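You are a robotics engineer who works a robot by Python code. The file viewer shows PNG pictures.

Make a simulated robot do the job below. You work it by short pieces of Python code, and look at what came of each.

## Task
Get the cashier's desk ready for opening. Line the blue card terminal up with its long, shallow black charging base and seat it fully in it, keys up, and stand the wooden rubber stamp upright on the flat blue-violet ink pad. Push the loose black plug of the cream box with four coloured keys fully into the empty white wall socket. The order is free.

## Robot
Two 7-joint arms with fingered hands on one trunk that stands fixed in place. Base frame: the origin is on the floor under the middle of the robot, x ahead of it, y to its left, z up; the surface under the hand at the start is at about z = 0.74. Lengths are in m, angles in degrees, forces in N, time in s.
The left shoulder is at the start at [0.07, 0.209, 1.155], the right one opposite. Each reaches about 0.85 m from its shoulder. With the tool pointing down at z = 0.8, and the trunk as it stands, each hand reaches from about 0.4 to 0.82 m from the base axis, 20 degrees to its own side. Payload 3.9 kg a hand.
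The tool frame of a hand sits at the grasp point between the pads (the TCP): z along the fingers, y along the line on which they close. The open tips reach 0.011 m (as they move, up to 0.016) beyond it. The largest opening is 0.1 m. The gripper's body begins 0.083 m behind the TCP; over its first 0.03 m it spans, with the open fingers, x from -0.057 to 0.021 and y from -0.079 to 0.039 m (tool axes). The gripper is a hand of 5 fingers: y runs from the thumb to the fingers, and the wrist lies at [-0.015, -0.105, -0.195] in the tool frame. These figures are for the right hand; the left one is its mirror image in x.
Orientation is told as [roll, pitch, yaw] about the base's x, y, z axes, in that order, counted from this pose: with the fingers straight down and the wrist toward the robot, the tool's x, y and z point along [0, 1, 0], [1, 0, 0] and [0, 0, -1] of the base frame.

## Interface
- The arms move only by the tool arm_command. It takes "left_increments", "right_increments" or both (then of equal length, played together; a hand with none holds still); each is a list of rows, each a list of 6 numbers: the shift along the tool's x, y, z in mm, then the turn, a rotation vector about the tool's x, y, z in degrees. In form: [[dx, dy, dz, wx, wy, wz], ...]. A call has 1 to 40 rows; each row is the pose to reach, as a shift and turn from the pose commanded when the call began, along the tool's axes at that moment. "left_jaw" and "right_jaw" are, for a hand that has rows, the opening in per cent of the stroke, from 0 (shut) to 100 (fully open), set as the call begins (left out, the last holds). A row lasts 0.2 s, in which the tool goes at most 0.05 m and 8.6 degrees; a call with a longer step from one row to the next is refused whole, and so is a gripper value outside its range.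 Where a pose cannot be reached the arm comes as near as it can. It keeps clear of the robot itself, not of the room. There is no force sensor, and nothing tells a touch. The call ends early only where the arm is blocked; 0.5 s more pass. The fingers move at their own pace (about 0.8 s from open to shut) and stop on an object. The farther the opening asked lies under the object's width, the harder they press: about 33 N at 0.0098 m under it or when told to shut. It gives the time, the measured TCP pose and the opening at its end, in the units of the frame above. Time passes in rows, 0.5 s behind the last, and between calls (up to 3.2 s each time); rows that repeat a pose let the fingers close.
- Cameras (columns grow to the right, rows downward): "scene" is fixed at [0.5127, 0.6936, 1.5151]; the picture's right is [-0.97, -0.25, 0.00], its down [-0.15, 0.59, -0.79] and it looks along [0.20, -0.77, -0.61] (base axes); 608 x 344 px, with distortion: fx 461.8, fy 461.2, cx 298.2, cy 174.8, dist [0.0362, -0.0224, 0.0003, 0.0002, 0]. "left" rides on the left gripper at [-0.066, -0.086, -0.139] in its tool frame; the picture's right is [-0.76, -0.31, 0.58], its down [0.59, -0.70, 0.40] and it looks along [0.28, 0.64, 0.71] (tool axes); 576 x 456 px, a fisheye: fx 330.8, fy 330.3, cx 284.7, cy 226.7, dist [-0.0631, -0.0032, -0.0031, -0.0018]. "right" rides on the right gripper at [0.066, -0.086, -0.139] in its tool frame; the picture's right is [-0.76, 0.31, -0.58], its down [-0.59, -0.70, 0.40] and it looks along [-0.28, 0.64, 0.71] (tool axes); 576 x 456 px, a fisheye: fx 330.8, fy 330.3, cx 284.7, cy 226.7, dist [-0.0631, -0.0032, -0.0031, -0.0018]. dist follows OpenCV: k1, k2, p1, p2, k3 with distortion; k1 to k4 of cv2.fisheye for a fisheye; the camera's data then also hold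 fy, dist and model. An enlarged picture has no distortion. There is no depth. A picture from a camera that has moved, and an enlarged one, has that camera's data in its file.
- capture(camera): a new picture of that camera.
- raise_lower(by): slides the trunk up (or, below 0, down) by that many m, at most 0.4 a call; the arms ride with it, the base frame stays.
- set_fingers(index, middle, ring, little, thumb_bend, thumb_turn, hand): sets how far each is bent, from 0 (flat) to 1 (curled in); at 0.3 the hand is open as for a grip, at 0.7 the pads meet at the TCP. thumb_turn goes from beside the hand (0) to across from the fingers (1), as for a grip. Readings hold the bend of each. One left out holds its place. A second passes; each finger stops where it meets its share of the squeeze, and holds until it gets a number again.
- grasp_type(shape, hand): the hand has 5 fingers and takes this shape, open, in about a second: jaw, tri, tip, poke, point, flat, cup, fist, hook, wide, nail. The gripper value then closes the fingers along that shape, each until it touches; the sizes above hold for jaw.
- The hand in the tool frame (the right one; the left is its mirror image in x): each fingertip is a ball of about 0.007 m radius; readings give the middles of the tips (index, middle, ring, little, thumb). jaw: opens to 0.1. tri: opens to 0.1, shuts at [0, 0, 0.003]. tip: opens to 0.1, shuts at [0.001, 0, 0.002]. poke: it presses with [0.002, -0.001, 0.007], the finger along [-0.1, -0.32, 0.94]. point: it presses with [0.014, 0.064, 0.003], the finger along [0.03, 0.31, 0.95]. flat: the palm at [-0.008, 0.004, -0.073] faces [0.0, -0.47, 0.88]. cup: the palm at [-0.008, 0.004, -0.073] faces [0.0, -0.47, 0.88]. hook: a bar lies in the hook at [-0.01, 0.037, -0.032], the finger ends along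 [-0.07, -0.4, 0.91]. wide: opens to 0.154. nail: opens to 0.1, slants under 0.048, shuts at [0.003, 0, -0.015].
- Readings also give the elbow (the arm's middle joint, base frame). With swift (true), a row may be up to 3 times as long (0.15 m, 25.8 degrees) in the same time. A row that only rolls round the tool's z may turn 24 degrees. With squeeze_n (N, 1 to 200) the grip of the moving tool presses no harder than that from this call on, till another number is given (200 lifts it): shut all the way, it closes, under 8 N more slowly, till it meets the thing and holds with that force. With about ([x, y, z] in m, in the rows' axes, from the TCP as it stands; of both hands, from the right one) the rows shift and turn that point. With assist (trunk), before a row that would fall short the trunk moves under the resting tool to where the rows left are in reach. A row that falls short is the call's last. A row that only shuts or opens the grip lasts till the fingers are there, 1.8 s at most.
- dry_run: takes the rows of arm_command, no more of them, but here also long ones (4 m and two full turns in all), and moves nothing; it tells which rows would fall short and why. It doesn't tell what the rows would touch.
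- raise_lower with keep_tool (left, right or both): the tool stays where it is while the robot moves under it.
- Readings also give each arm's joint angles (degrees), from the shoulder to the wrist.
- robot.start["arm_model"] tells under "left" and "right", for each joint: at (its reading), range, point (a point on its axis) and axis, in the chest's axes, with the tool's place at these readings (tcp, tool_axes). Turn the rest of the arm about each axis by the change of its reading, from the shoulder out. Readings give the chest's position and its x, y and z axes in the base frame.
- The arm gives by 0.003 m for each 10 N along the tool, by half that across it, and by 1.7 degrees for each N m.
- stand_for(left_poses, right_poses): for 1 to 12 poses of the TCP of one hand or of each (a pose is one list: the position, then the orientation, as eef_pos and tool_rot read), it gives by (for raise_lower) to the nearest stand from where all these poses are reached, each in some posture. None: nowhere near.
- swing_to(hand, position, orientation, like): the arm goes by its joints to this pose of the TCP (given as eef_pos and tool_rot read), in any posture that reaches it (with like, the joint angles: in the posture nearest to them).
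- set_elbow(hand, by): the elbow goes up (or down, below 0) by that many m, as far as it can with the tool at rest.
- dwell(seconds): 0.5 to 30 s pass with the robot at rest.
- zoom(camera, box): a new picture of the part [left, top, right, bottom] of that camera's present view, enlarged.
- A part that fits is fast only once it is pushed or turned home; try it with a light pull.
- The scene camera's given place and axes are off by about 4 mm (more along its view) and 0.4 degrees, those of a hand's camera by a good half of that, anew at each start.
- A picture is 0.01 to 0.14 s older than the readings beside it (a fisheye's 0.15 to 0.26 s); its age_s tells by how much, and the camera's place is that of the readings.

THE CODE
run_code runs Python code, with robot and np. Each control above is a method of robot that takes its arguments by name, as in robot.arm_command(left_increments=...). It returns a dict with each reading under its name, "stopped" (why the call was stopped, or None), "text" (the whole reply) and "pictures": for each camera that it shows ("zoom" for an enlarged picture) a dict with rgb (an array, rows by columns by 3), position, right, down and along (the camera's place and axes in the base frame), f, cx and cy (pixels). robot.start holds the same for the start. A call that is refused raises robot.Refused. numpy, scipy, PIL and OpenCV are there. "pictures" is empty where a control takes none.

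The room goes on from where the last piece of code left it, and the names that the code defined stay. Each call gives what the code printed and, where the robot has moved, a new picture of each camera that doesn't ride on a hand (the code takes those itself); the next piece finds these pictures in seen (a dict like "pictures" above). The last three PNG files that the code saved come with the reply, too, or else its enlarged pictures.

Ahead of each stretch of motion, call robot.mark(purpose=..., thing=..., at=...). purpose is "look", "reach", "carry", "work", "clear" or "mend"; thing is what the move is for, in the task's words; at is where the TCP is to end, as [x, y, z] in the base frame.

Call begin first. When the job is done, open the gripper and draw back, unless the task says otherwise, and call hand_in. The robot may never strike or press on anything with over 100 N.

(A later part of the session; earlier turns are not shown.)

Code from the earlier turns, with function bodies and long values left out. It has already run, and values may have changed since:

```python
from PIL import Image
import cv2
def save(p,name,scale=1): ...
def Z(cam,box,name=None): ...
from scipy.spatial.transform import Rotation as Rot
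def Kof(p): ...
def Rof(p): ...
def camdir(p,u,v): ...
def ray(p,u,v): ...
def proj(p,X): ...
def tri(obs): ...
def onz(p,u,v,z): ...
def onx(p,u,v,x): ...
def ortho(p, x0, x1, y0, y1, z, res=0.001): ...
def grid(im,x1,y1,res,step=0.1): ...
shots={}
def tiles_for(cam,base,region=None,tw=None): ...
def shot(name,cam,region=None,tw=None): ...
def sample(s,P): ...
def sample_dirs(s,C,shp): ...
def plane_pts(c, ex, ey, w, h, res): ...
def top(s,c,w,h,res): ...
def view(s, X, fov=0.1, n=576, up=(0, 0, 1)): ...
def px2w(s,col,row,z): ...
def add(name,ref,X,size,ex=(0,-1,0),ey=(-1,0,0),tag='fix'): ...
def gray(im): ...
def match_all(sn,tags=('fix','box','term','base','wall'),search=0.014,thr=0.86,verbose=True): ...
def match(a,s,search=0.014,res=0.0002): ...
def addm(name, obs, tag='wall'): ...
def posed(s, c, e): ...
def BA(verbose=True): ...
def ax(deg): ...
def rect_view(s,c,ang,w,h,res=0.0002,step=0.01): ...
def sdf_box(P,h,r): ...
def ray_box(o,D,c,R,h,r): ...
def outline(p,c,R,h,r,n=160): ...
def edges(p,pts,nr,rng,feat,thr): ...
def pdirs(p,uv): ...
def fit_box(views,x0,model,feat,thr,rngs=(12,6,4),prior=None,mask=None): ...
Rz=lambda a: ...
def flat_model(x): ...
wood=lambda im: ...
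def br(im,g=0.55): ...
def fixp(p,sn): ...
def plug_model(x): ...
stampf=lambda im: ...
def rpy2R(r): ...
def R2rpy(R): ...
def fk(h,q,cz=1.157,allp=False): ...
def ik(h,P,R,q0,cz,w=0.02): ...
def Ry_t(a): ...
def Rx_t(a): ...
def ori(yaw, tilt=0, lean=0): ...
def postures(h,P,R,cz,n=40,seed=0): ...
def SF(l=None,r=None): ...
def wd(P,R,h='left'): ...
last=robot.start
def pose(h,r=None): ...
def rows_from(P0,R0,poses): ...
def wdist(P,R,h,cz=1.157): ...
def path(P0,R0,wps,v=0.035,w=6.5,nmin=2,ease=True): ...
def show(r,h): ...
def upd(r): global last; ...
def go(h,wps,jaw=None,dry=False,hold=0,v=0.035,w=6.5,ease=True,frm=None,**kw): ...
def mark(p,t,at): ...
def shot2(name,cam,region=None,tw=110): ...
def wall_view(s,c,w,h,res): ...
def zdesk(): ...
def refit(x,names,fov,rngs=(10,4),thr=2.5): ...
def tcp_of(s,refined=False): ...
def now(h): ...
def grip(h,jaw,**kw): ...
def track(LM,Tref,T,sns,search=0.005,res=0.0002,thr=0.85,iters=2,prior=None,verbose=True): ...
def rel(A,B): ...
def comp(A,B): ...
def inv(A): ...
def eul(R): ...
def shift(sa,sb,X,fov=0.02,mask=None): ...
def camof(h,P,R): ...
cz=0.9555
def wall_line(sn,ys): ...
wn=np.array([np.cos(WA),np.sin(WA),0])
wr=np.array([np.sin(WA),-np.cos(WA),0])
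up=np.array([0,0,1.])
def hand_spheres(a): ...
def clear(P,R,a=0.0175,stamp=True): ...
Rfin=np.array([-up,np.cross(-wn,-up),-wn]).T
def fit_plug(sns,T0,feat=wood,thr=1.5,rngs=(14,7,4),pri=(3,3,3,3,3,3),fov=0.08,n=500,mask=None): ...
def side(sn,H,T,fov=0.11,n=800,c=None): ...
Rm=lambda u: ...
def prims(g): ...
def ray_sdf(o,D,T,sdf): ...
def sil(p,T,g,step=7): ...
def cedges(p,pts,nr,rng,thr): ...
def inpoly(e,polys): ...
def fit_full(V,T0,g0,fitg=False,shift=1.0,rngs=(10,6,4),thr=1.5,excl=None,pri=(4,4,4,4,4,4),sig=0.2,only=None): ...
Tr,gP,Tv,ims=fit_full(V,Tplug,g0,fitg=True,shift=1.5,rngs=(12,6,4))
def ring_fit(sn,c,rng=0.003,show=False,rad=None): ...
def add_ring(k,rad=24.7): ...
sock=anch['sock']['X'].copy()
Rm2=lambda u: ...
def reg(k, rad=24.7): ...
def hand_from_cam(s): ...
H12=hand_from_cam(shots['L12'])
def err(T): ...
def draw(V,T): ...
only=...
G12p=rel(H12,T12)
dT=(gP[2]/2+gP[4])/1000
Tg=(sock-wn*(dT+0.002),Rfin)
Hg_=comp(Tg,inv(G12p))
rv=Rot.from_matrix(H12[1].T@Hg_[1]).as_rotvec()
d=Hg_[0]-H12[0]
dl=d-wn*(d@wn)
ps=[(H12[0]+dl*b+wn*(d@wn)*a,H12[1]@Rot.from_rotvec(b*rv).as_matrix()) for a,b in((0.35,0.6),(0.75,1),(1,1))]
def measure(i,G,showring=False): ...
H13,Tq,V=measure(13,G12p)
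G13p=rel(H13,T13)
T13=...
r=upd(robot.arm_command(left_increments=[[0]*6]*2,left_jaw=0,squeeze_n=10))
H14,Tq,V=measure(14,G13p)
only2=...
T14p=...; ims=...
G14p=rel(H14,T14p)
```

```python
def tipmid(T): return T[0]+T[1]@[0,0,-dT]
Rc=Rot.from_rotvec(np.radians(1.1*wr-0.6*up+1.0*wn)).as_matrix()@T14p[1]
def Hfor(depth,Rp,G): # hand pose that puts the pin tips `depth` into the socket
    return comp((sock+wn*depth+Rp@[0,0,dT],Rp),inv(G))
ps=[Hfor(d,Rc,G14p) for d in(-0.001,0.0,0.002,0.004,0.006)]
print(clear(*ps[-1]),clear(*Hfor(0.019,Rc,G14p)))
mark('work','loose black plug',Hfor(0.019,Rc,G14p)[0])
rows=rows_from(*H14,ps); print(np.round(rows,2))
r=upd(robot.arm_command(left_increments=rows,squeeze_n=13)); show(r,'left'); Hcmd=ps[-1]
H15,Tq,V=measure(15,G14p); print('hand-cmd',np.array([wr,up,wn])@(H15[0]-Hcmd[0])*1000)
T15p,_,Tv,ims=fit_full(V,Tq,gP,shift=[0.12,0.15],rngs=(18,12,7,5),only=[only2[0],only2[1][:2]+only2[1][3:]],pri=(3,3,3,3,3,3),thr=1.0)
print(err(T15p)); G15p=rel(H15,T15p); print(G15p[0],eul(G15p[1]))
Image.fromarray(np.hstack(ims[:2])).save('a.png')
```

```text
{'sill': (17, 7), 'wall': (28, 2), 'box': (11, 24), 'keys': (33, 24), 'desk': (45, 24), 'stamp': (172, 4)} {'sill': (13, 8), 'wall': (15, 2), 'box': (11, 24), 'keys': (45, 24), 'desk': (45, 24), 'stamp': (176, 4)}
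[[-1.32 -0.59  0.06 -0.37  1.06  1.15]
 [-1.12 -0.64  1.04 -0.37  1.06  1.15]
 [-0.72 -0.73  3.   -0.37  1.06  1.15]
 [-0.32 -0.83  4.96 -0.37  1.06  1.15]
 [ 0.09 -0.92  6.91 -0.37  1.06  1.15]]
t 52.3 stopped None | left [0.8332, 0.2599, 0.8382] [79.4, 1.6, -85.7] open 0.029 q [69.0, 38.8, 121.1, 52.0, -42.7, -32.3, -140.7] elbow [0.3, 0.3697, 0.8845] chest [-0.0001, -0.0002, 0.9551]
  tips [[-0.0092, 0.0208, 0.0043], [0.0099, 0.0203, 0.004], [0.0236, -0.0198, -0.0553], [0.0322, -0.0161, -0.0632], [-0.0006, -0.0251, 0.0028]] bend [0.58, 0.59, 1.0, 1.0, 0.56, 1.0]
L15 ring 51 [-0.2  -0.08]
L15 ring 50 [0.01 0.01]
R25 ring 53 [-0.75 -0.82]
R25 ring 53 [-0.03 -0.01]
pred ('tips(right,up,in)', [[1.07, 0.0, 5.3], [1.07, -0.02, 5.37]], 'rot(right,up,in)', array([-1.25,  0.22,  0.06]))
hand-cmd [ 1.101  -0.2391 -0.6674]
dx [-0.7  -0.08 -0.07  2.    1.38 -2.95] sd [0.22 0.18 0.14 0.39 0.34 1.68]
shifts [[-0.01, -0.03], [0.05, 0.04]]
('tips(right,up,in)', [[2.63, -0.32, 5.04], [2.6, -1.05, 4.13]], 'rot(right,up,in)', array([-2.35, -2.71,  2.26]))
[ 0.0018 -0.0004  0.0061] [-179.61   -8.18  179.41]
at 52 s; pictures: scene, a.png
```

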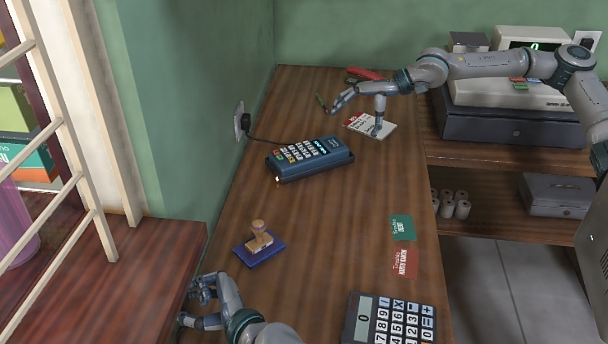

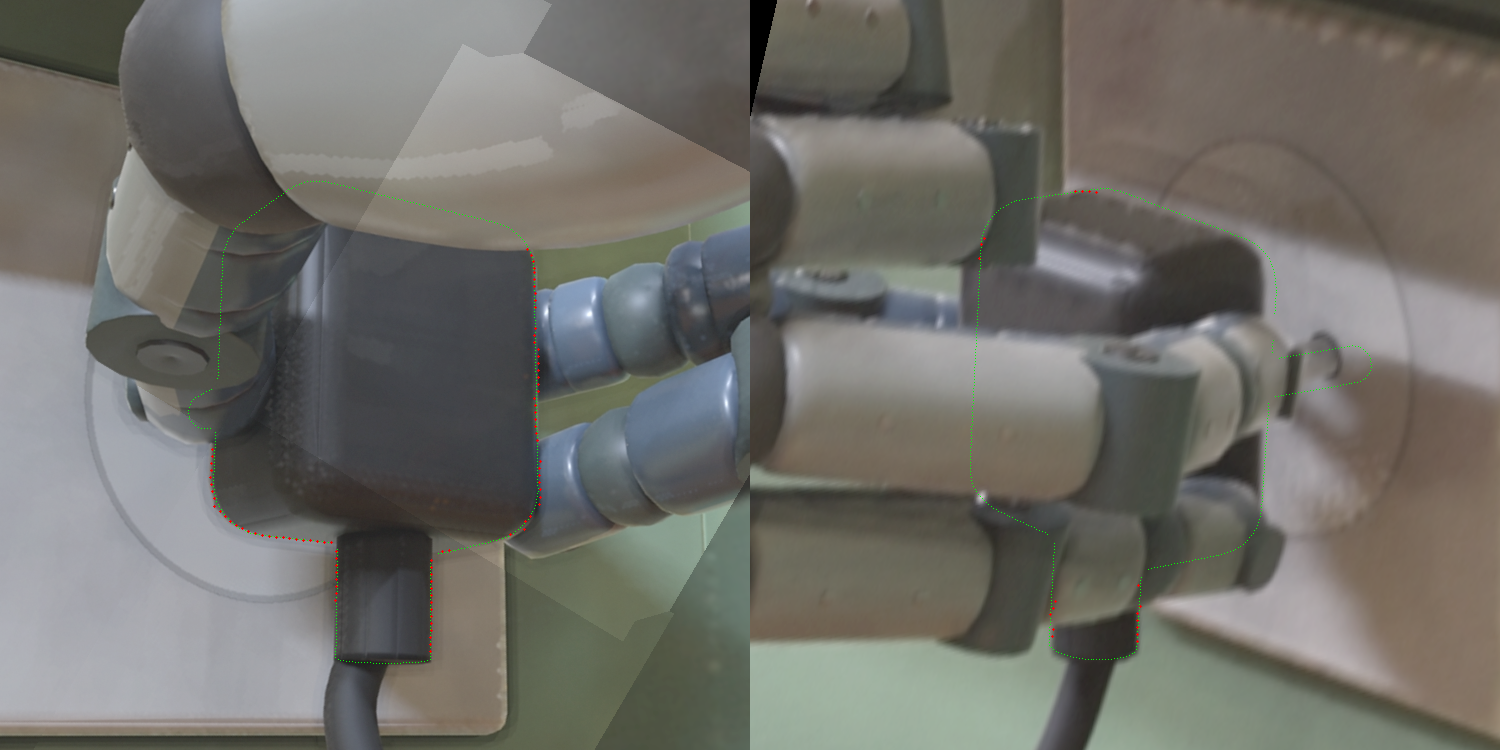

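```python
onlyR=[[(295,190),(350,178),(520,230),(525,315),(495,310),(490,255),(350,205),(300,215)],[(200,268),(228,268),(228,322),(200,322)],[(498,440),(525,440),(525,475),(498,475)],[(295,620),(400,600),(400,668),(370,668),(368,652),(318,652),(295,668)],[(552,335),(575,330),(578,385),(552,392)]]
T15p,_,Tv,ims=fit_full(V,(Tq[0]-wn*0.0018-wr*0.0007,Tq[1]),gP,shift=[0.12,0.15],rngs=(12,7,5),only=[only2[0],onlyR],pri=(3,3,3,2,2,2),thr=1.0)
print(err(T15p)); G15p=rel(H15,T15p); print(G15p[0],eul(G15p[1]))
Image.fromarray(np.hstack(ims[:2])).save('a.png')
```

```text
dx [ 0.01  0.03 -0.31  1.28 -0.87  0.58] sd [0.16 0.14 0.11 0.2  0.18 0.63]
shifts [[-0.01, -0.04], [0.04, 0.06]]
('tips(right,up,in)', [[0.03, 0.44, 3.41], [0.03, 0.04, 3.68]], 'rot(right,up,in)', array([-0.23,  0.82,  1.21]))
[ 0.0013 -0.0011  0.005 ] [179.39 -10.3  176.03]
at 52 s; pictures: a.png
```

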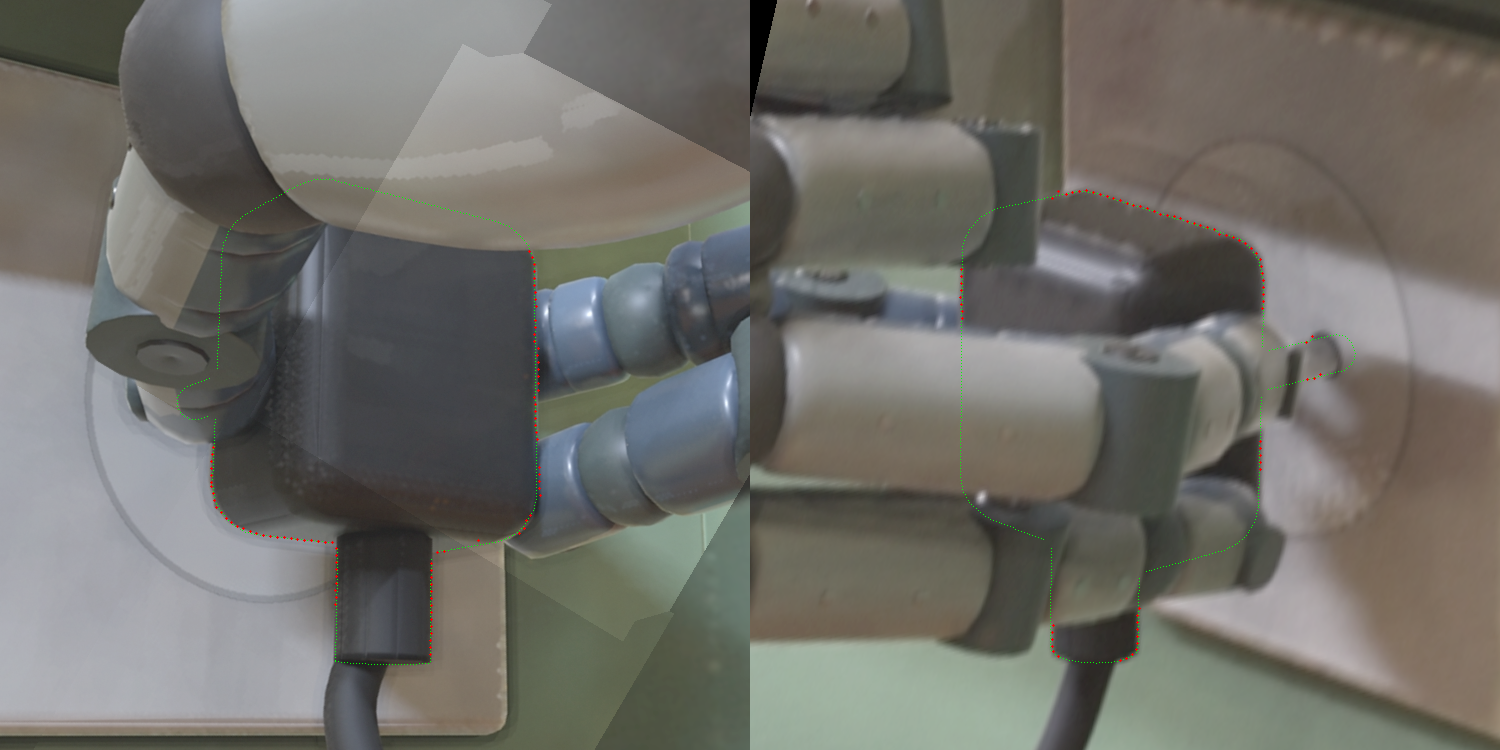

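```python
ps=[(Hcmd[0]+wn*d/1000-wr*l/1000,Hcmd[1]) for d,l in((2,0.4),(6,0.8),(10,1.1),(14,1.3),(17,1.5),(18.5,1.5))]
r=upd(robot.arm_command(left_increments=rows_from(*Hcmd,ps),squeeze_n=24)); show(r,'left'); Hcmd=ps[-1]
H16,Tq,V=measure(16,G15p); print('hand-cmd',np.array([wr,up,wn])@(H16[0]-Hcmd[0])*1000, np.array([wr,up,wn])@(pose('left')[0]-Hcmd[0])*1000)
ims=draw(V,Tq); Image.fromarray(np.hstack(ims)).save('a.png'); save(shots['L16']['base'],'b.png',1.5)
```

```text
t 53.8 stopped None | left [0.8465, 0.2625, 0.8367] [79.3, 1.9, -85.9] open 0.0265 q [71.1, 33.6, 123.0, 42.3, -40.3, -37.1, -144.2] elbow [0.3158, 0.3488, 0.8916] chest [-0.0021, -0.0002, 0.9554]
  tips [[-0.009, 0.0205, 0.0035], [0.0091, 0.0202, 0.0041], [0.0236, -0.0198, -0.0553], [0.0322, -0.0161, -0.0632], [-0.0019, -0.0241, 0.0017]] bend [0.58, 0.59, 1.0, 1.0, 0.55, 1.0]
L16 ring 17 [ 0.7  -2.04]
L16 ring 17 [0.07 0.1 ]
R26 ring 32 [ 0.72 -0.6 ]
R26 ring 32 [ 0.03 -0.  ]
pred ('tips(right,up,in)', [[-2.87, -1.37, 19.2], [-2.88, -1.8, 19.43]], 'rot(right,up,in)', array([-0.28,  0.7 ,  1.31]))
hand-cmd [-0.3796 -2.036  -3.4034] [ 2.1987 -2.3226 -4.8975]
at 54 s; pictures: scene, a.png, b.png
```

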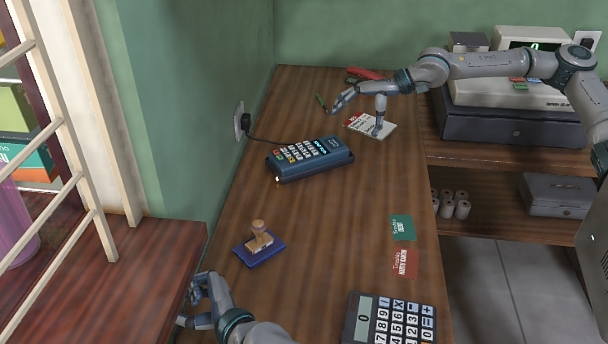

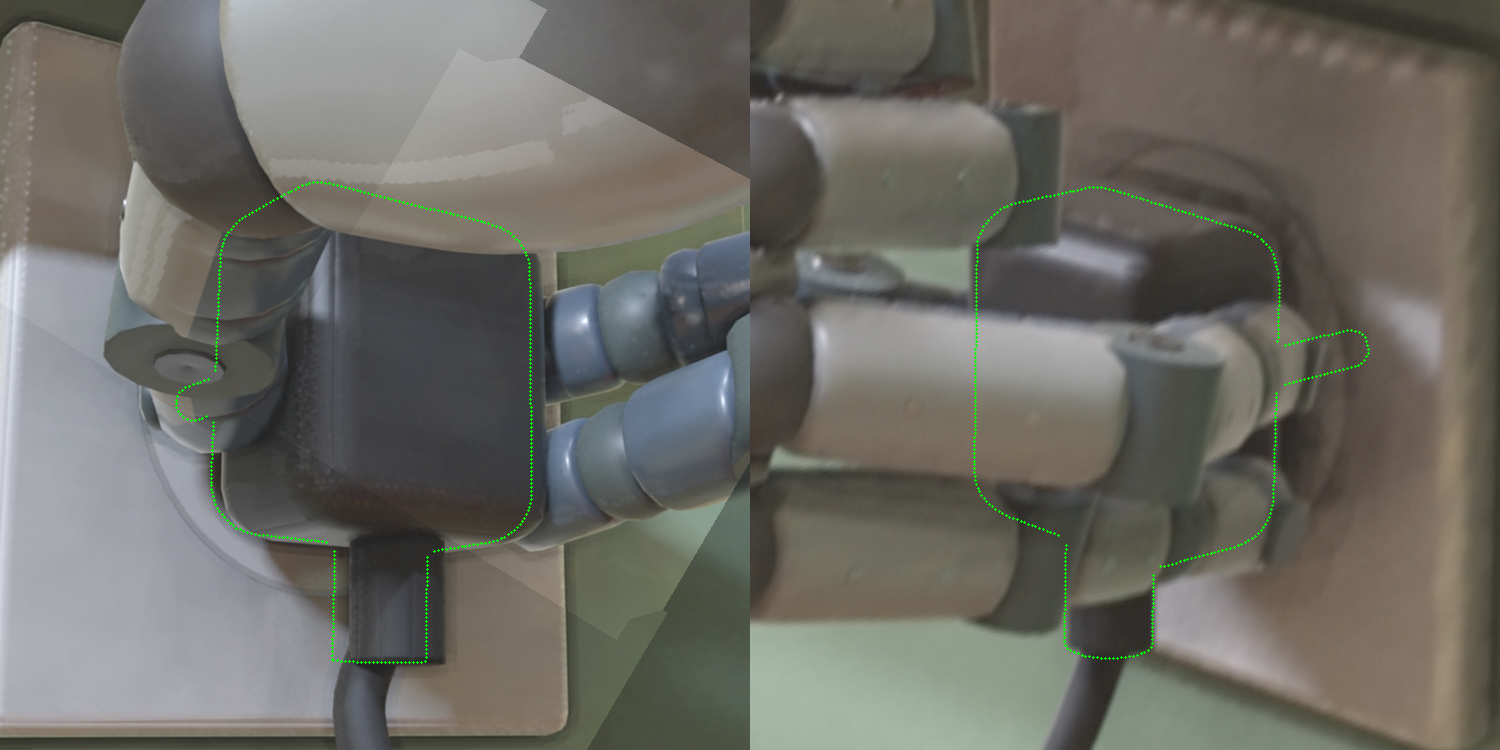

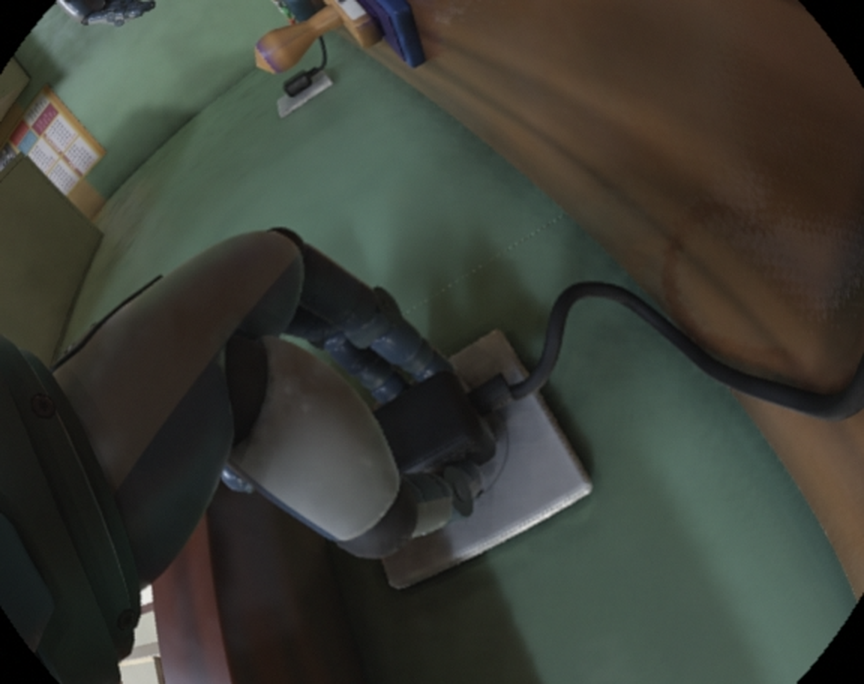

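```python
def reg_patch(k,ref,patches):
    s=shots[k]
    for it in range(2):
        offs=[]
        for (a,b,sz) in patches:
            X=sock+wr*a+up*b; res=0.0001; w=int(sz/res)|1; m=45
            Tm=gray(sample(shots[ref],plane_pts(X,wr,-up,w,w,res))); I=gray(sample(s,plane_pts(X,wr,-up,w+2*m,w+2*m,res)))
            gm=lambda g:cv2.magnitude(cv2.Sobel(g,cv2.CV_32F,1,0),cv2.Sobel(g,cv2.CV_32F,0,1))
            R_=cv2.matchTemplate(gm(I),gm(Tm),cv2.TM_CCOEFF_NORMED); _,mx,_,(j,i)=cv2.minMaxLoc(R_); offs.append((mx,(j-m)*0.1,(i-m)*0.1))
        print(k,np.round(offs,2).tolist()); o=np.array(offs); o=o[o[:,0]>0.6]; off=o[:,1:].mean(0)/1000
        Xo=sock+off[0]*wr-off[1]*up; a=Xo-s['o']; b=sock-s['o']; a/=np.linalg.norm(a); b/=np.linalg.norm(b)
        if s['cam']=='left': d=sock-Xo; d-=b*(d@b); s['o']=s['o']+d
        else: s['R']=Rot.from_rotvec(np.cross(a,b)).as_matrix()@s['R']
reg_patch('L16','L15',[(-0.040,-0.039,0.014),(0.038,-0.039,0.012)])
reg_patch('R26','R25',[(0.042,-0.039,0.016),(0.042,0.039,0.016),(-0.04,0.04,0.012)])
H16=hand_from_cam(shots['L16']); print('hand-cmd',np.array([wr,up,wn])@(H16[0]-Hcmd[0])*1000)
Tq=(sock-wn*(gP[2]/2000+0.0005),Rfin)
V=[view(shots[k],Tq[0],0.09,750) for k in('L16','R26')]
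ims=draw(V,Tq); Image.fromarray(np.hstack(ims)).save('a.png')
```

```text
L16 [[0.97, -3.2, 2.1], [0.96, -4.1, 2.2]]
L16 [[0.97, -0.1, 0.5], [0.96, 0.0, 0.5]]
R26 [[0.86, -0.6, -0.1], [0.74, -0.5, -0.2], [0.84, -0.5, -0.2]]
R26 [[0.86, -0.1, 0.0], [0.74, 0.0, 0.0], [0.84, 0.1, -0.1]]
hand-cmd [ 2.0139  0.0729 -5.4686]
at 54 s; pictures: a.png
```

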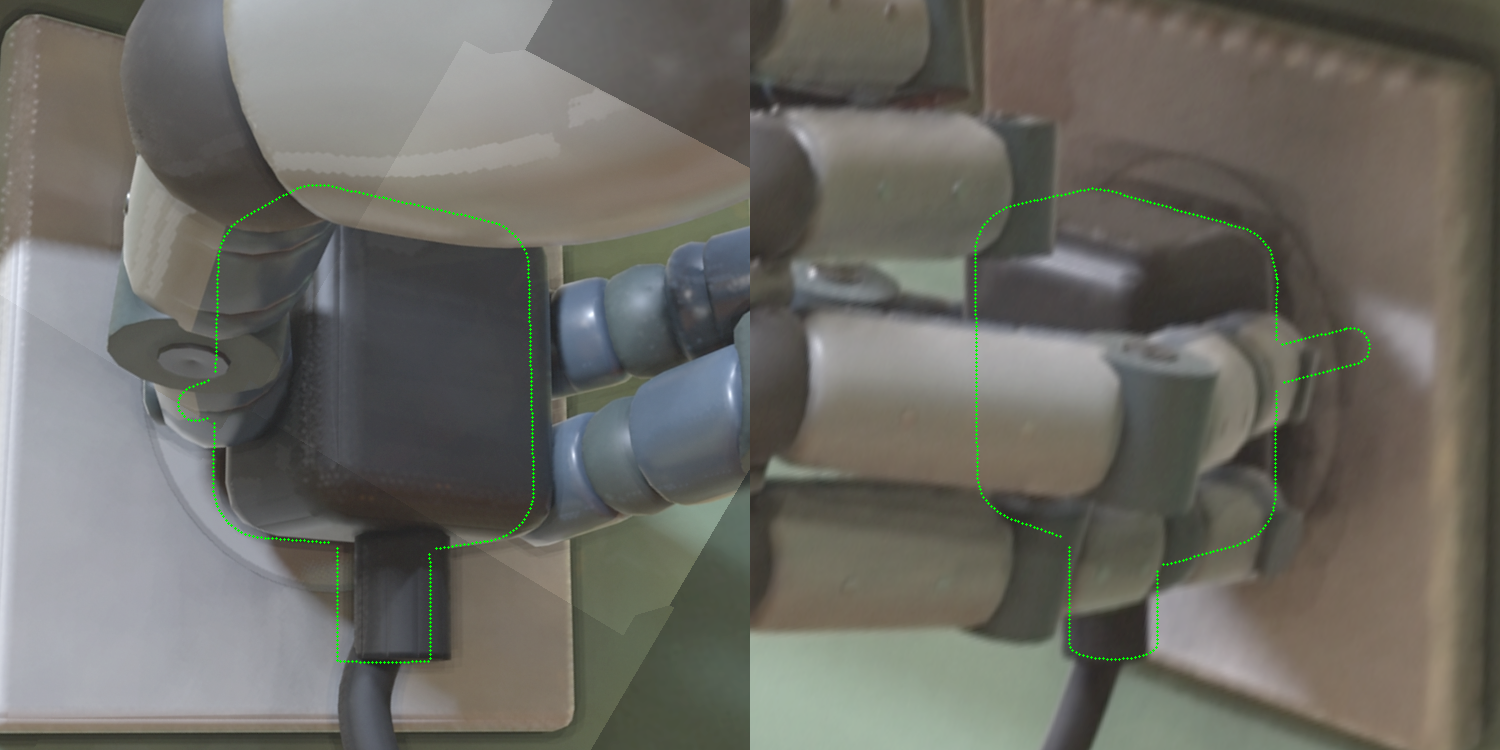

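```python
oL=[[(215,455),(250,455),(270,510),(510,505),(530,252),(560,252),(562,530),(465,545),(465,672),(378,672),(362,620),(345,600),(345,552),(215,552)]]
oR=[[(205,262),(228,262),(228,305),(205,305)],[(300,615),(410,605),(410,668),(375,668),(372,650),(330,652),(300,668)]]
T16p,_,Tv,ims=fit_full(V,(Tq[0]-wn*0.0024+wr*0.001,Rfin),gP,shift=[0.15,0.15],rngs=(10,7,5),only=[oL,oR],pri=(3,3,3,1.5,1.5,1.5),thr=1.0)
print(err(T16p)); G16p=rel(H16,T16p); print(G16p[0],eul(G16p[1]))
Image.fromarray(np.hstack(ims[:2])).save('a.png')
# twin
s2=sock+wr*((np.array([0.9345,-0.336,0.836])-sock)@wr); print(s2)
ims=[]
for k in('L3','L4','R6'):
    o=ring_fit(k,s2,rng=0.006,rad=24.7,show=True); print(k,None if o is None else o[1:4]); 
    if o: ims.append(cv2.resize(o[4],(500,500),interpolation=cv2.INTER_AREA))
Image.fromarray(np.hstack(ims)).save('b.png')
```

```text
dx [-0.01 -0.03  0.08 -0.06  0.11 -0.58] sd [0.18 0.17 0.07 0.25 0.24 1.06]
shifts [[0.0, 0.0], [0.01, -0.01]]
('tips(right,up,in)', [[1.34, 0.23, 16.18], [1.34, 0.24, 15.99]], 'rot(right,up,in)', array([-0.11, -0.58, -0.04]))
[0.0008 0.0001 0.004 ] [178.03 -10.55 177.55]
[ 0.9435 -0.3348  0.8391]
L3 (24.7, np.int64(61), array([-5.8754, -1.5102]))
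L4 (24.7, np.int64(15), array([ 2.6677, -0.7378]))
R6 (24.7, np.int64(46), array([-3.9581, -0.0903]))
at 54 s; pictures: a.png, b.png
```

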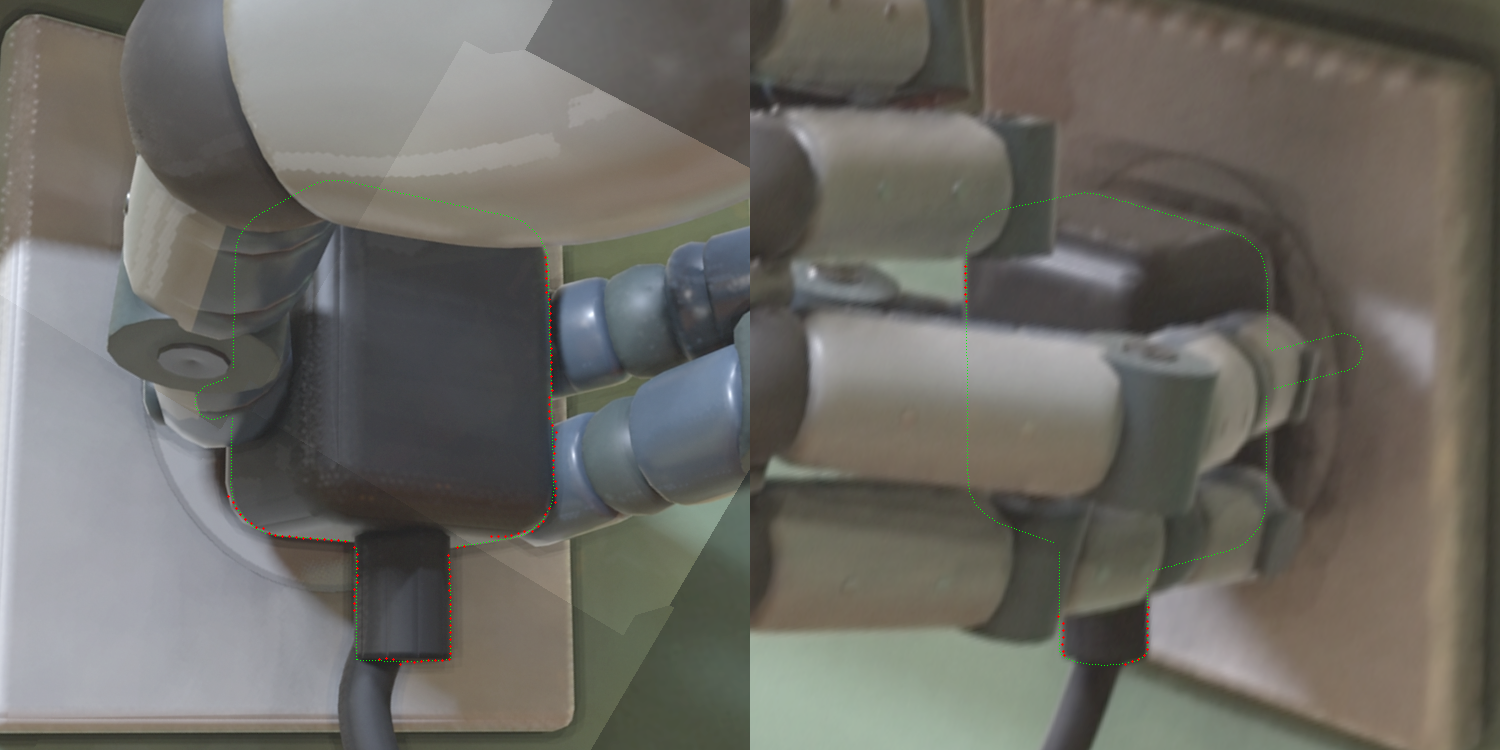

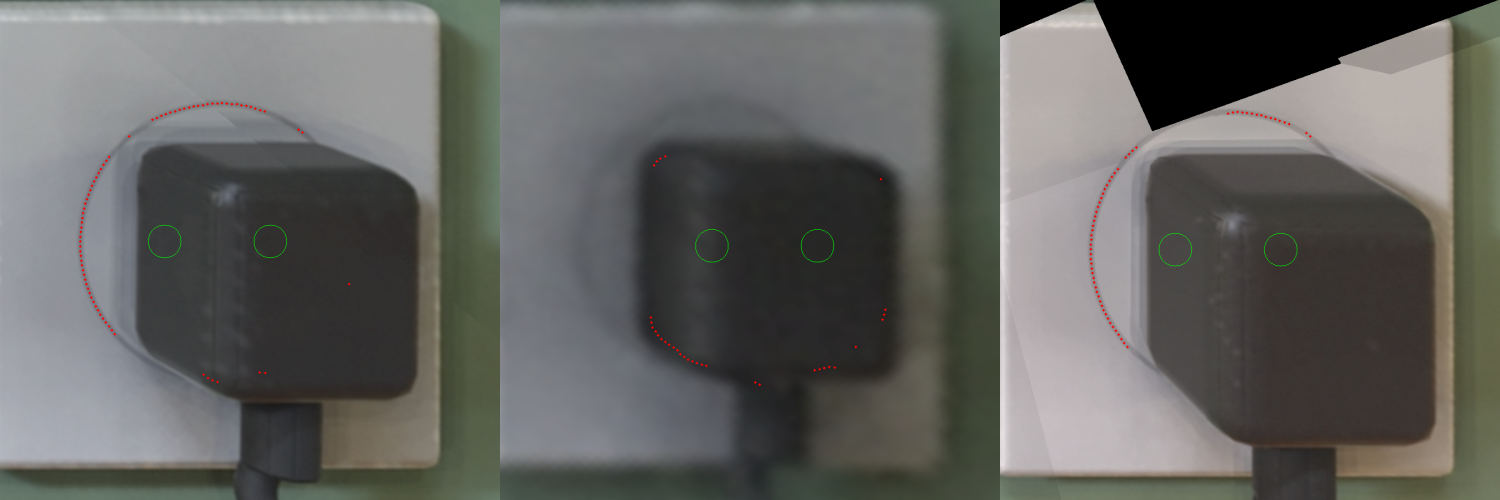

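```python
ps=[(Hcmd[0]+wn*d/1000-wr*l/1000,Hcmd[1]) for d,l in((2.5,0.6),(5,1.2),(6,1.5))]
r=upd(robot.arm_command(left_increments=rows_from(*Hcmd,ps),squeeze_n=28)); show(r,'left'); Hcmd=ps[-1]
def measure2(i):
    shot2('L%d'%i,'left',(215,200,410,410),100); shot2('R%d'%(i+10),'right',(0,60,70,130),70)
    reg_patch('L%d'%i,'L15',[(-0.040,-0.039,0.014),(0.038,-0.039,0.012)])
    reg_patch('R%d'%(i+10),'R25',[(0.042,-0.039,0.016),(0.042,0.039,0.016),(-0.04,0.04,0.012)])
    return hand_from_cam(shots['L%d'%i]),[view(shots[k],sock-wn*(gP[2]/2000+0.0005),0.09,750) for k in('L%d'%i,'R%d'%(i+10))]
H17,V=measure2(17); print('hand-cmd',np.array([wr,up,wn])@(H17[0]-Hcmd[0])*1000, np.array([wr,up,wn])@(pose('left')[0]-Hcmd[0])*1000)
ims=draw(V,T16p); Image.fromarray(np.hstack(ims)).save('a.png')
```

```text
t 54.6 stopped None | left [0.8493, 0.2639, 0.838] [79.3, 2.1, -86.3] open 0.0259 q [71.7, 32.2, 123.5, 39.4, -39.6, -39.0, -145.3] elbow [0.3212, 0.3442, 0.8917] chest [-0.0034, -0.0015, 0.956]
  tips [[-0.0094, 0.0205, 0.0036], [0.0098, 0.0202, 0.0027], [0.0236, -0.0198, -0.0553], [0.0322, -0.0161, -0.0632], [-0.0019, -0.0241, 0.0017]] bend [0.58, 0.6, 1.0, 1.0, 0.55, 1.0]
L17 [[0.95, -0.8, 1.2], [0.97, 0.1, 1.0]]
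L17 [[0.95, -0.5, 0.2], [0.97, 0.5, 0.0]]
R27 [[0.89, 0.2, -0.5], [0.71, 0.4, -0.5], [0.73, 0.9, -0.6]]
R27 [[0.89, -0.3, 0.1], [0.71, -0.1, 0.0], [0.73, 0.3, 0.0]]
hand-cmd [ 2.1062 -0.1434 -9.6544] [ 2.6761 -1.0226 -7.9387]
at 55 s; pictures: scene, a.png
```

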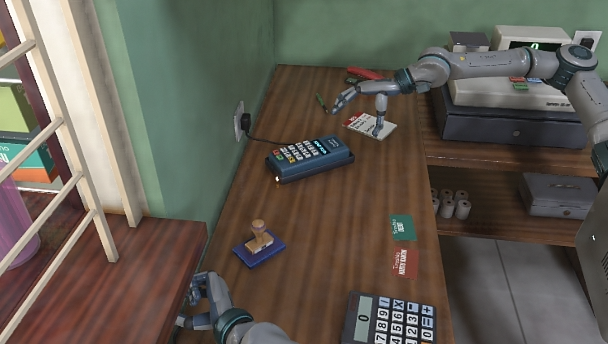

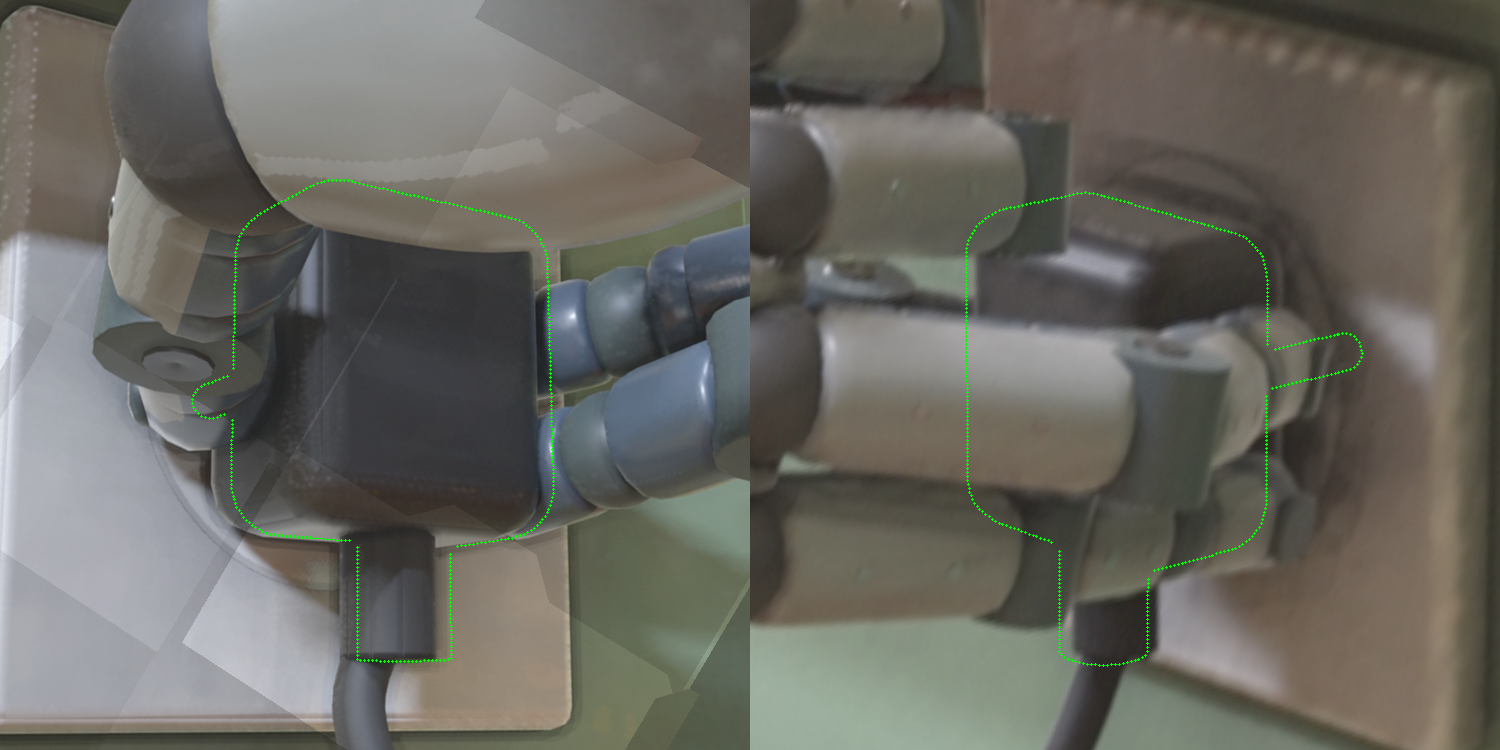

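```python
oL=[[(200,455),(240,455),(260,510),(500,505),(515,255),(548,255),(550,530),(450,545),(450,672),(362,672),(346,620),(330,600),(330,552),(200,552)]]
oR=[[(215,262),(240,262),(240,305),(215,305)],[(310,615),(420,605),(420,668),(385,668),(382,650),(340,652),(310,668)]]
T17p,_,Tv,ims=fit_full(V,(sock-wn*(gP[2]/2000+0.0005)+wr*0.0003,Rfin),gP,shift=[0.15,0.15],rngs=(10,7,5),only=[oL,oR],pri=(3,3,3,1.5,1.5,1.5),thr=1.0)
print(err(T17p)); Image.fromarray(np.hstack(ims[:2])).save('a.png')
# twin, seen against its own ring
sock_keep=sock.copy(); sock=s2-wr*0.005
for k in('L3','R6'): shots[k+'t']=dict(shots[k]); reg(k+'t')
Vt=[view(shots[k],sock-wn*0.012,0.08,600) for k in('L3t','R6t')]
Tt,_,Tv,ims=fit_full(Vt,(sock-wn*0.0122,Rfin),gP,shift=[0.1,0.1],rngs=(10,7,5),pri=(0.3,0.3,0.3,1.5,1.5,1.5) if False else (3,0.3,3,1.5,1.5,1.5),thr=1.0)
print('twin',err(Tt)); Image.fromarray(np.hstack(ims)).save('b.png')
sock=sock_keep
for k in('L3t','R6t'): shots.pop(k)
```

```text
dx [-0.37 -0.16  0.1  -0.06 -0.07 -1.8 ] sd [0.18 0.18 0.15 0.27 0.25 1.14]
shifts [[-0.01, -0.03], [0.05, 0.02]]
('tips(right,up,in)', [[1.38, 0.34, 18.4], [1.37, 0.36, 17.81]], 'rot(right,up,in)', array([ 0.06, -1.8 , -0.07]))
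L3t ring 73 [-0.67 -1.43]
L3t ring 55 [-0.26 -0.09]
R6t ring 47 [ 1.04 -0.07]
R6t ring 48 [0.1  0.01]
dx [-0.84  0.35  0.09  0.01 -0.37 -1.03] sd [0.25 0.15 0.13 0.2  0.29 0.41]
shifts [[-0.1, 0.14], [0.07, -0.14]]
twin ('tips(right,up,in)', [[0.1, 0.49, 17.91], [0.09, 0.51, 17.57]], 'rot(right,up,in)', array([ 0.36, -1.03, -0.04]))
at 55 s; pictures: a.png, b.png
```

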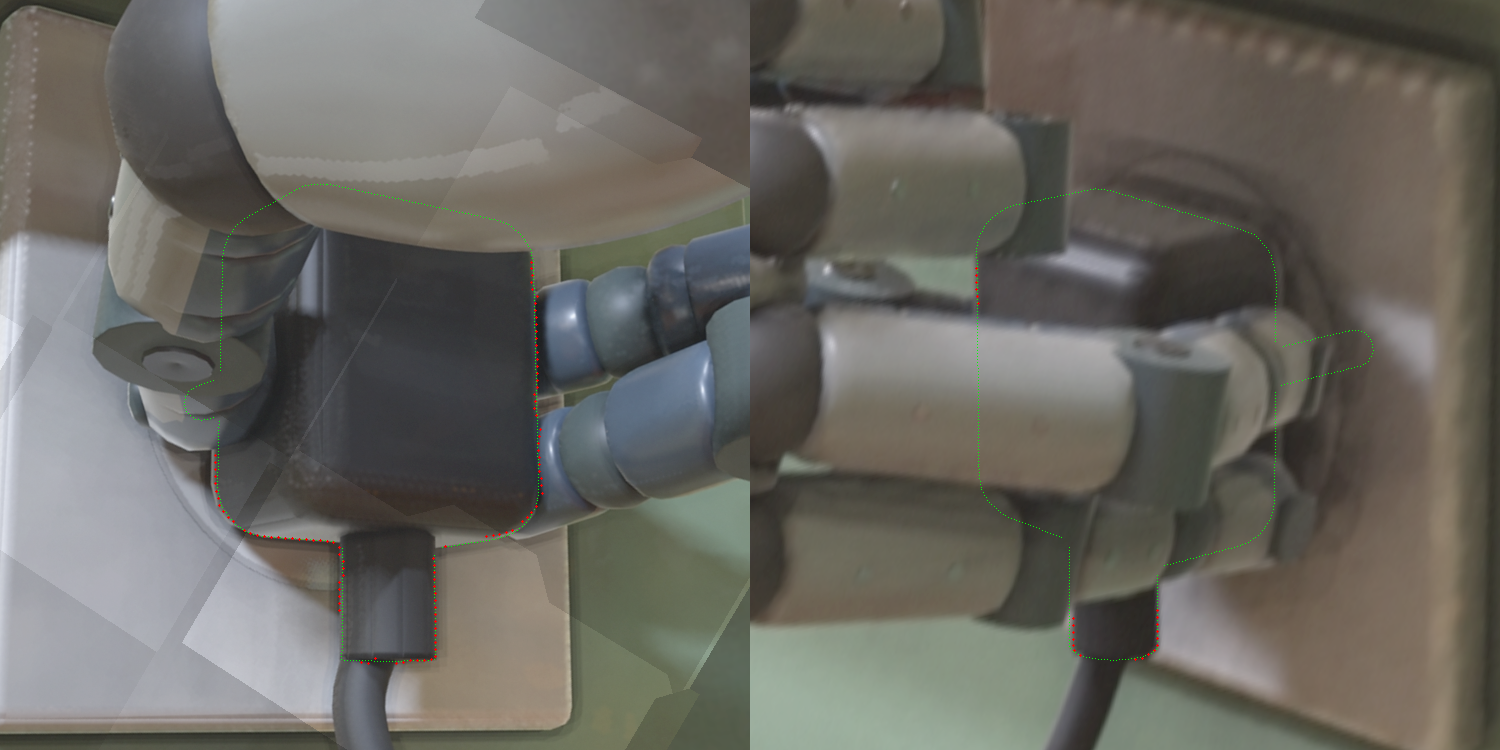

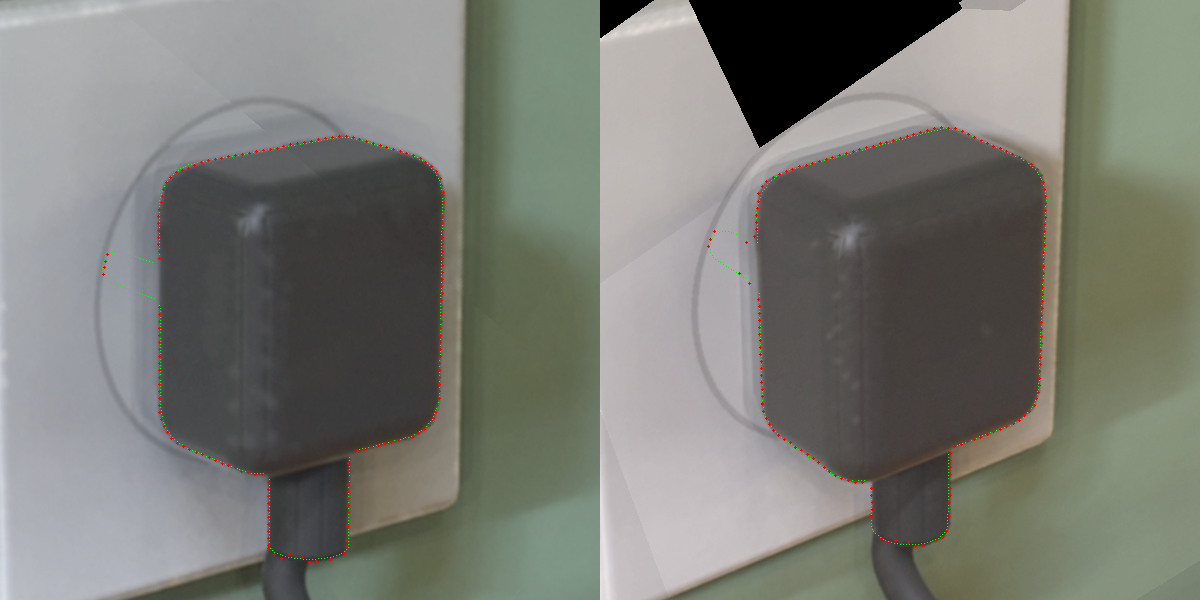

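```python
ps=[(Hcmd[0]+wn*d/1000+wr*l/1000,Hcmd[1]) for d,l in((-4,1),(-8.5,2),(-11,2.3))]
r=upd(robot.arm_command(left_increments=rows_from(*Hcmd,ps),squeeze_n=16)); show(r,'left'); Hcmd=ps[-1]
H18,V=measure2(18); print('hand-cmd',np.array([wr,up,wn])@(H18[0]-Hcmd[0])*1000, np.array([wr,up,wn])@(pose('left')[0]-Hcmd[0])*1000)
T18p,_,Tv,ims=fit_full(V,T17p,gP,shift=[0.15,0.15],rngs=(10,7,5),only=[oL,oR],pri=(3,3,3,1.5,1.5,1.5),thr=1.0)
print(err(T18p)); Image.fromarray(np.hstack(ims[:2])).save('a.png')
```

```text
t 55.7 stopped None | left [0.8488, 0.2626, 0.8386] [79.3, 1.8, -85.7] open 0.026 q [71.0, 34.3, 122.4, 43.7, -40.4, -36.2, -143.8] elbow [0.3132, 0.3503, 0.8892] chest [0.0003, -0.0015, 0.9562]
  tips [[-0.0094, 0.0199, 0.0043], [0.0081, 0.0207, 0.0033], [0.0236, -0.0198, -0.0553], [0.0322, -0.0161, -0.0632], [-0.0021, -0.0255, 0.0028]] bend [0.58, 0.6, 1.0, 1.0, 0.56, 1.0]
L18 [[0.95, -0.5, 0.9], [0.96, 0.3, 0.5]]
L18 [[0.97, -0.5, 0.2], [0.97, 0.4, -0.1]]
R28 [[0.85, -0.4, 0.6], [0.81, 0.2, 0.5], [0.82, 0.3, 0.4]]
R28 [[0.85, -0.5, 0.1], [0.81, 0.2, 0.1], [0.82, 0.2, 0.0]]
hand-cmd [ 0.3027  0.2539 -0.0616] [ 1.5998 -0.4226  2.3959]
dx [-0.04  0.19  0.07 -0.    0.02 -1.45] sd [0.18 0.16 0.14 0.2  0.27 0.39]
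shifts [[-0.0, -0.0], [0.04, -0.01]]
('tips(right,up,in)', [[1.98, 0.4, 18.59], [1.95, 0.42, 17.51]], 'rot(right,up,in)', array([ 0.05, -3.25, -0.07]))
at 56 s; pictures: scene, a.png
```

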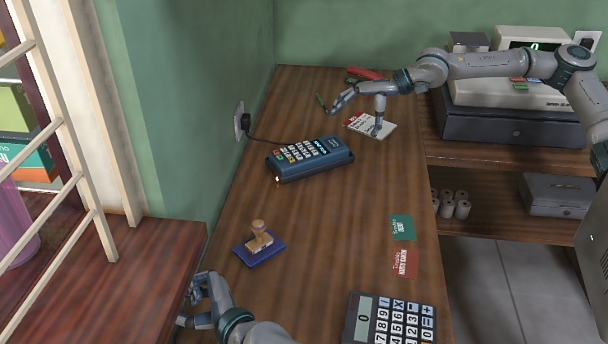

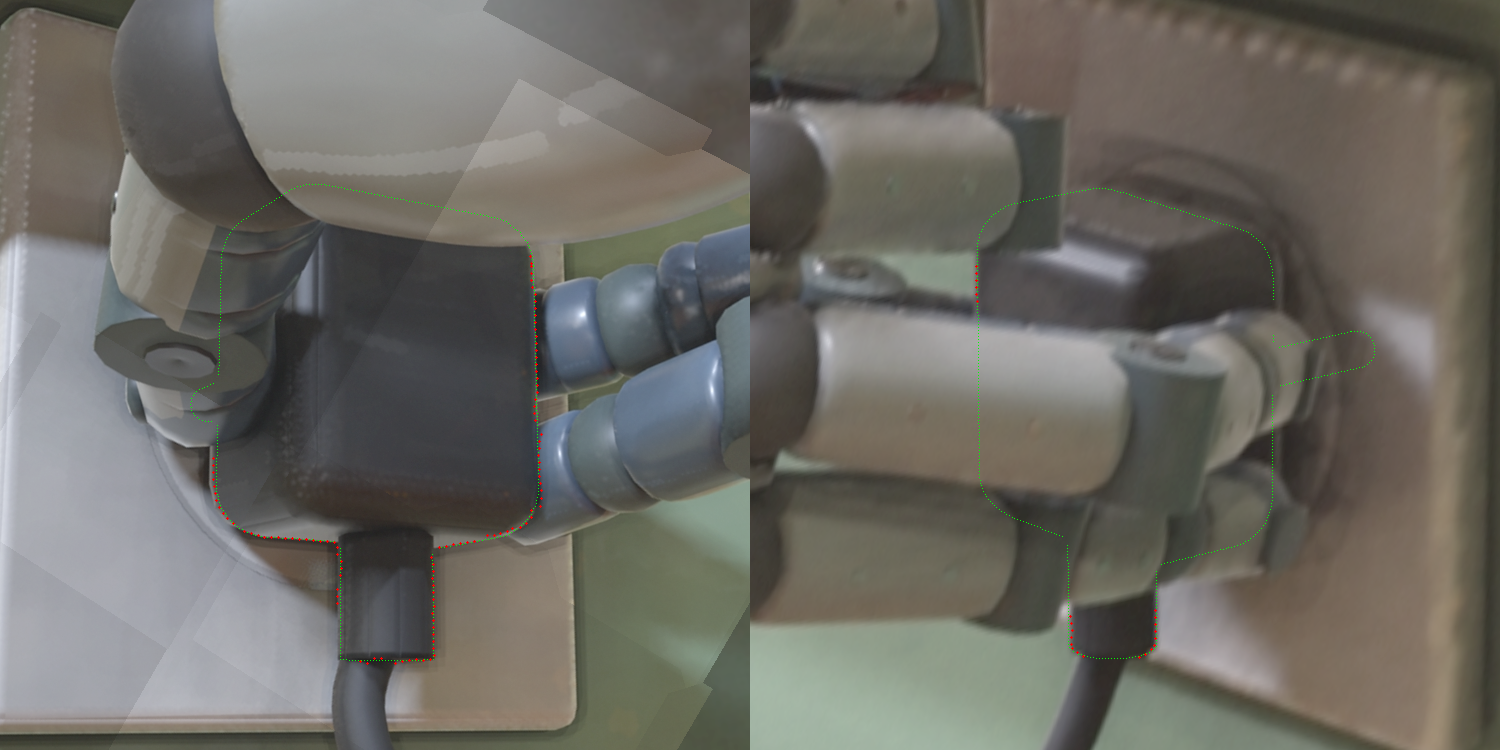

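```python
cur=pose('left'); rv=Rot.from_matrix(cur[1].T@ori(-10,15,0)).as_rotvec(); Rm3=lambda u:cur[1]@Rot.from_rotvec(u*rv).as_matrix()
for P,u in(((0.62,0.27,0.95),0.5),((0.62,0.27,0.95),0.75),((0.62,0.30,0.95),1.0),((0.64,0.32,0.94),0.6)):
    c=camof('left',np.array(P),Rm3(u)); print(P,u,proj(c,[sock,[0.655,0.36,0.774]]).round(0).tolist())
Pend=np.array([0.64,0.32,0.94])
wps=[(cur[0]-wn*0.035+up*0.005,cur[1]),(cur[0]-wn*0.10+up*0.04,Rm3(0.15)),(Pend,Rm3(0.6))]
ps=go('left',wps,frm=cur,dry=True,v=0.03)
q=np.array(last['left_joint angles'])
for P,R in ps:
    q,e=ik('left',P,R,q,cz); c=clear(P,R,0.03); print(P,q.round(0),round(e,1),{k:c[k] for k in('sill','box','keys')},fk('left',q,cz,True)[2][3].round(2))
```

```text
(0.62, 0.27, 0.95) 0.5 [[353.0, 282.0], [474.0, 400.0]]
(0.62, 0.27, 0.95) 0.75 [[317.0, 252.0], [397.0, 412.0]]
(0.62, 0.3, 0.95) 1.0 [[309.0, 196.0], [346.0, 381.0]]
(0.64, 0.32, 0.94) 0.6 [[345.0, 233.0], [469.0, 367.0]]
12 rows: every row is in reach
left fingertips at the last pose, as now bent (base frame): [[0.651, 0.301, 0.938], [0.657, 0.315, 0.948], [0.601, 0.339, 0.985], [0.602, 0.343, 0.997], [0.623, 0.336, 0.926]]
[0.8316 0.2603 0.8403] [  70.   40.  120.   53.  -42.  -32. -140.] 0.0 {'sill': (16, 7), 'box': (13, 24), 'keys': (32, 24)} [0.3  0.37 0.89]
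[0.8044 0.2566 0.8466] [  69.   47.  115.   66.  -46.  -25. -134.] 0.0 {'sill': (31, 7), 'box': (20, 24), 'keys': (15, 24)} [0.28 0.4  0.89]
[0.7778 0.2524 0.8606] [  77.   55.  103.   77.  -52.  -16. -117.] 0.0 {'sill': (40, 1), 'box': (37, 24), 'keys': (29, 24)} [0.26 0.43 0.92]
[0.7542 0.2497 0.876 ] [ 101.   59.   73.   86.  -55.   -5. -100.] 0.1 {'sill': (42, 1), 'box': (59, 24), 'keys': (55, 24)} [0.24 0.44 0.98]
[0.7345 0.2504 0.8869] [  94.   63.   85.   92. -101.  -13.  -49.] 0.1 {'sill': (53, 1), 'box': (82, 24), 'keys': (82, 24)} [0.23 0.45 0.97]
[0.7158 0.2539 0.8973] [  94.   66.   89.   97. -109.  -19.  -32.] 0.0 {'sill': (67, 1), 'box': (107, 2), 'keys': (109, 24)} [0.21 0.46 0.96]
[0.6981 0.2601 0.9071] [  94.   69.   91.  101. -110.  -25.  -22.] 0.0 {'sill': (82, 1), 'box': (115, 2), 'keys': (116, 5)} [0.2  0.47 0.97]
[0.6817 0.2689 0.9162] [  96.   72.   92.  104. -108.  -30.  -15.] 0.0 {'sill': (94, 1), 'box': (122, 2), 'keys': (121, 2)} [0.19 0.47 0.97]
[0.667  0.2805 0.9245] [  97.   74.   92.  106. -105.  -35.  -10.] 0.0 {'sill': (104, 1), 'box': (129, 2), 'keys': (123, 2)} [0.18 0.48 0.97]
[0.6543 0.2947 0.9317] [  99.   76.   93.  107. -100.  -40.   -5.] 0.0 {'sill': (113, 1), 'box': (135, 2), 'keys': (128, 2)} [0.17 0.48 0.97]
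[0.6439 0.3116 0.9377] [100.  78.  94. 106. -95. -44.  -2.] 0.0 {'sill': (118, 1), 'box': (140, 2), 'keys': (132, 2)} [0.16 0.48 0.97]
[0.64 0.32 0.94] [101.  79.  94. 106. -93. -46.  -1.] 0.0 {'sill': (120, 1), 'box': (143, 2), 'keys': (135, 2)} [0.15 0.49 0.97]
at 56 s; pictures: scene
```

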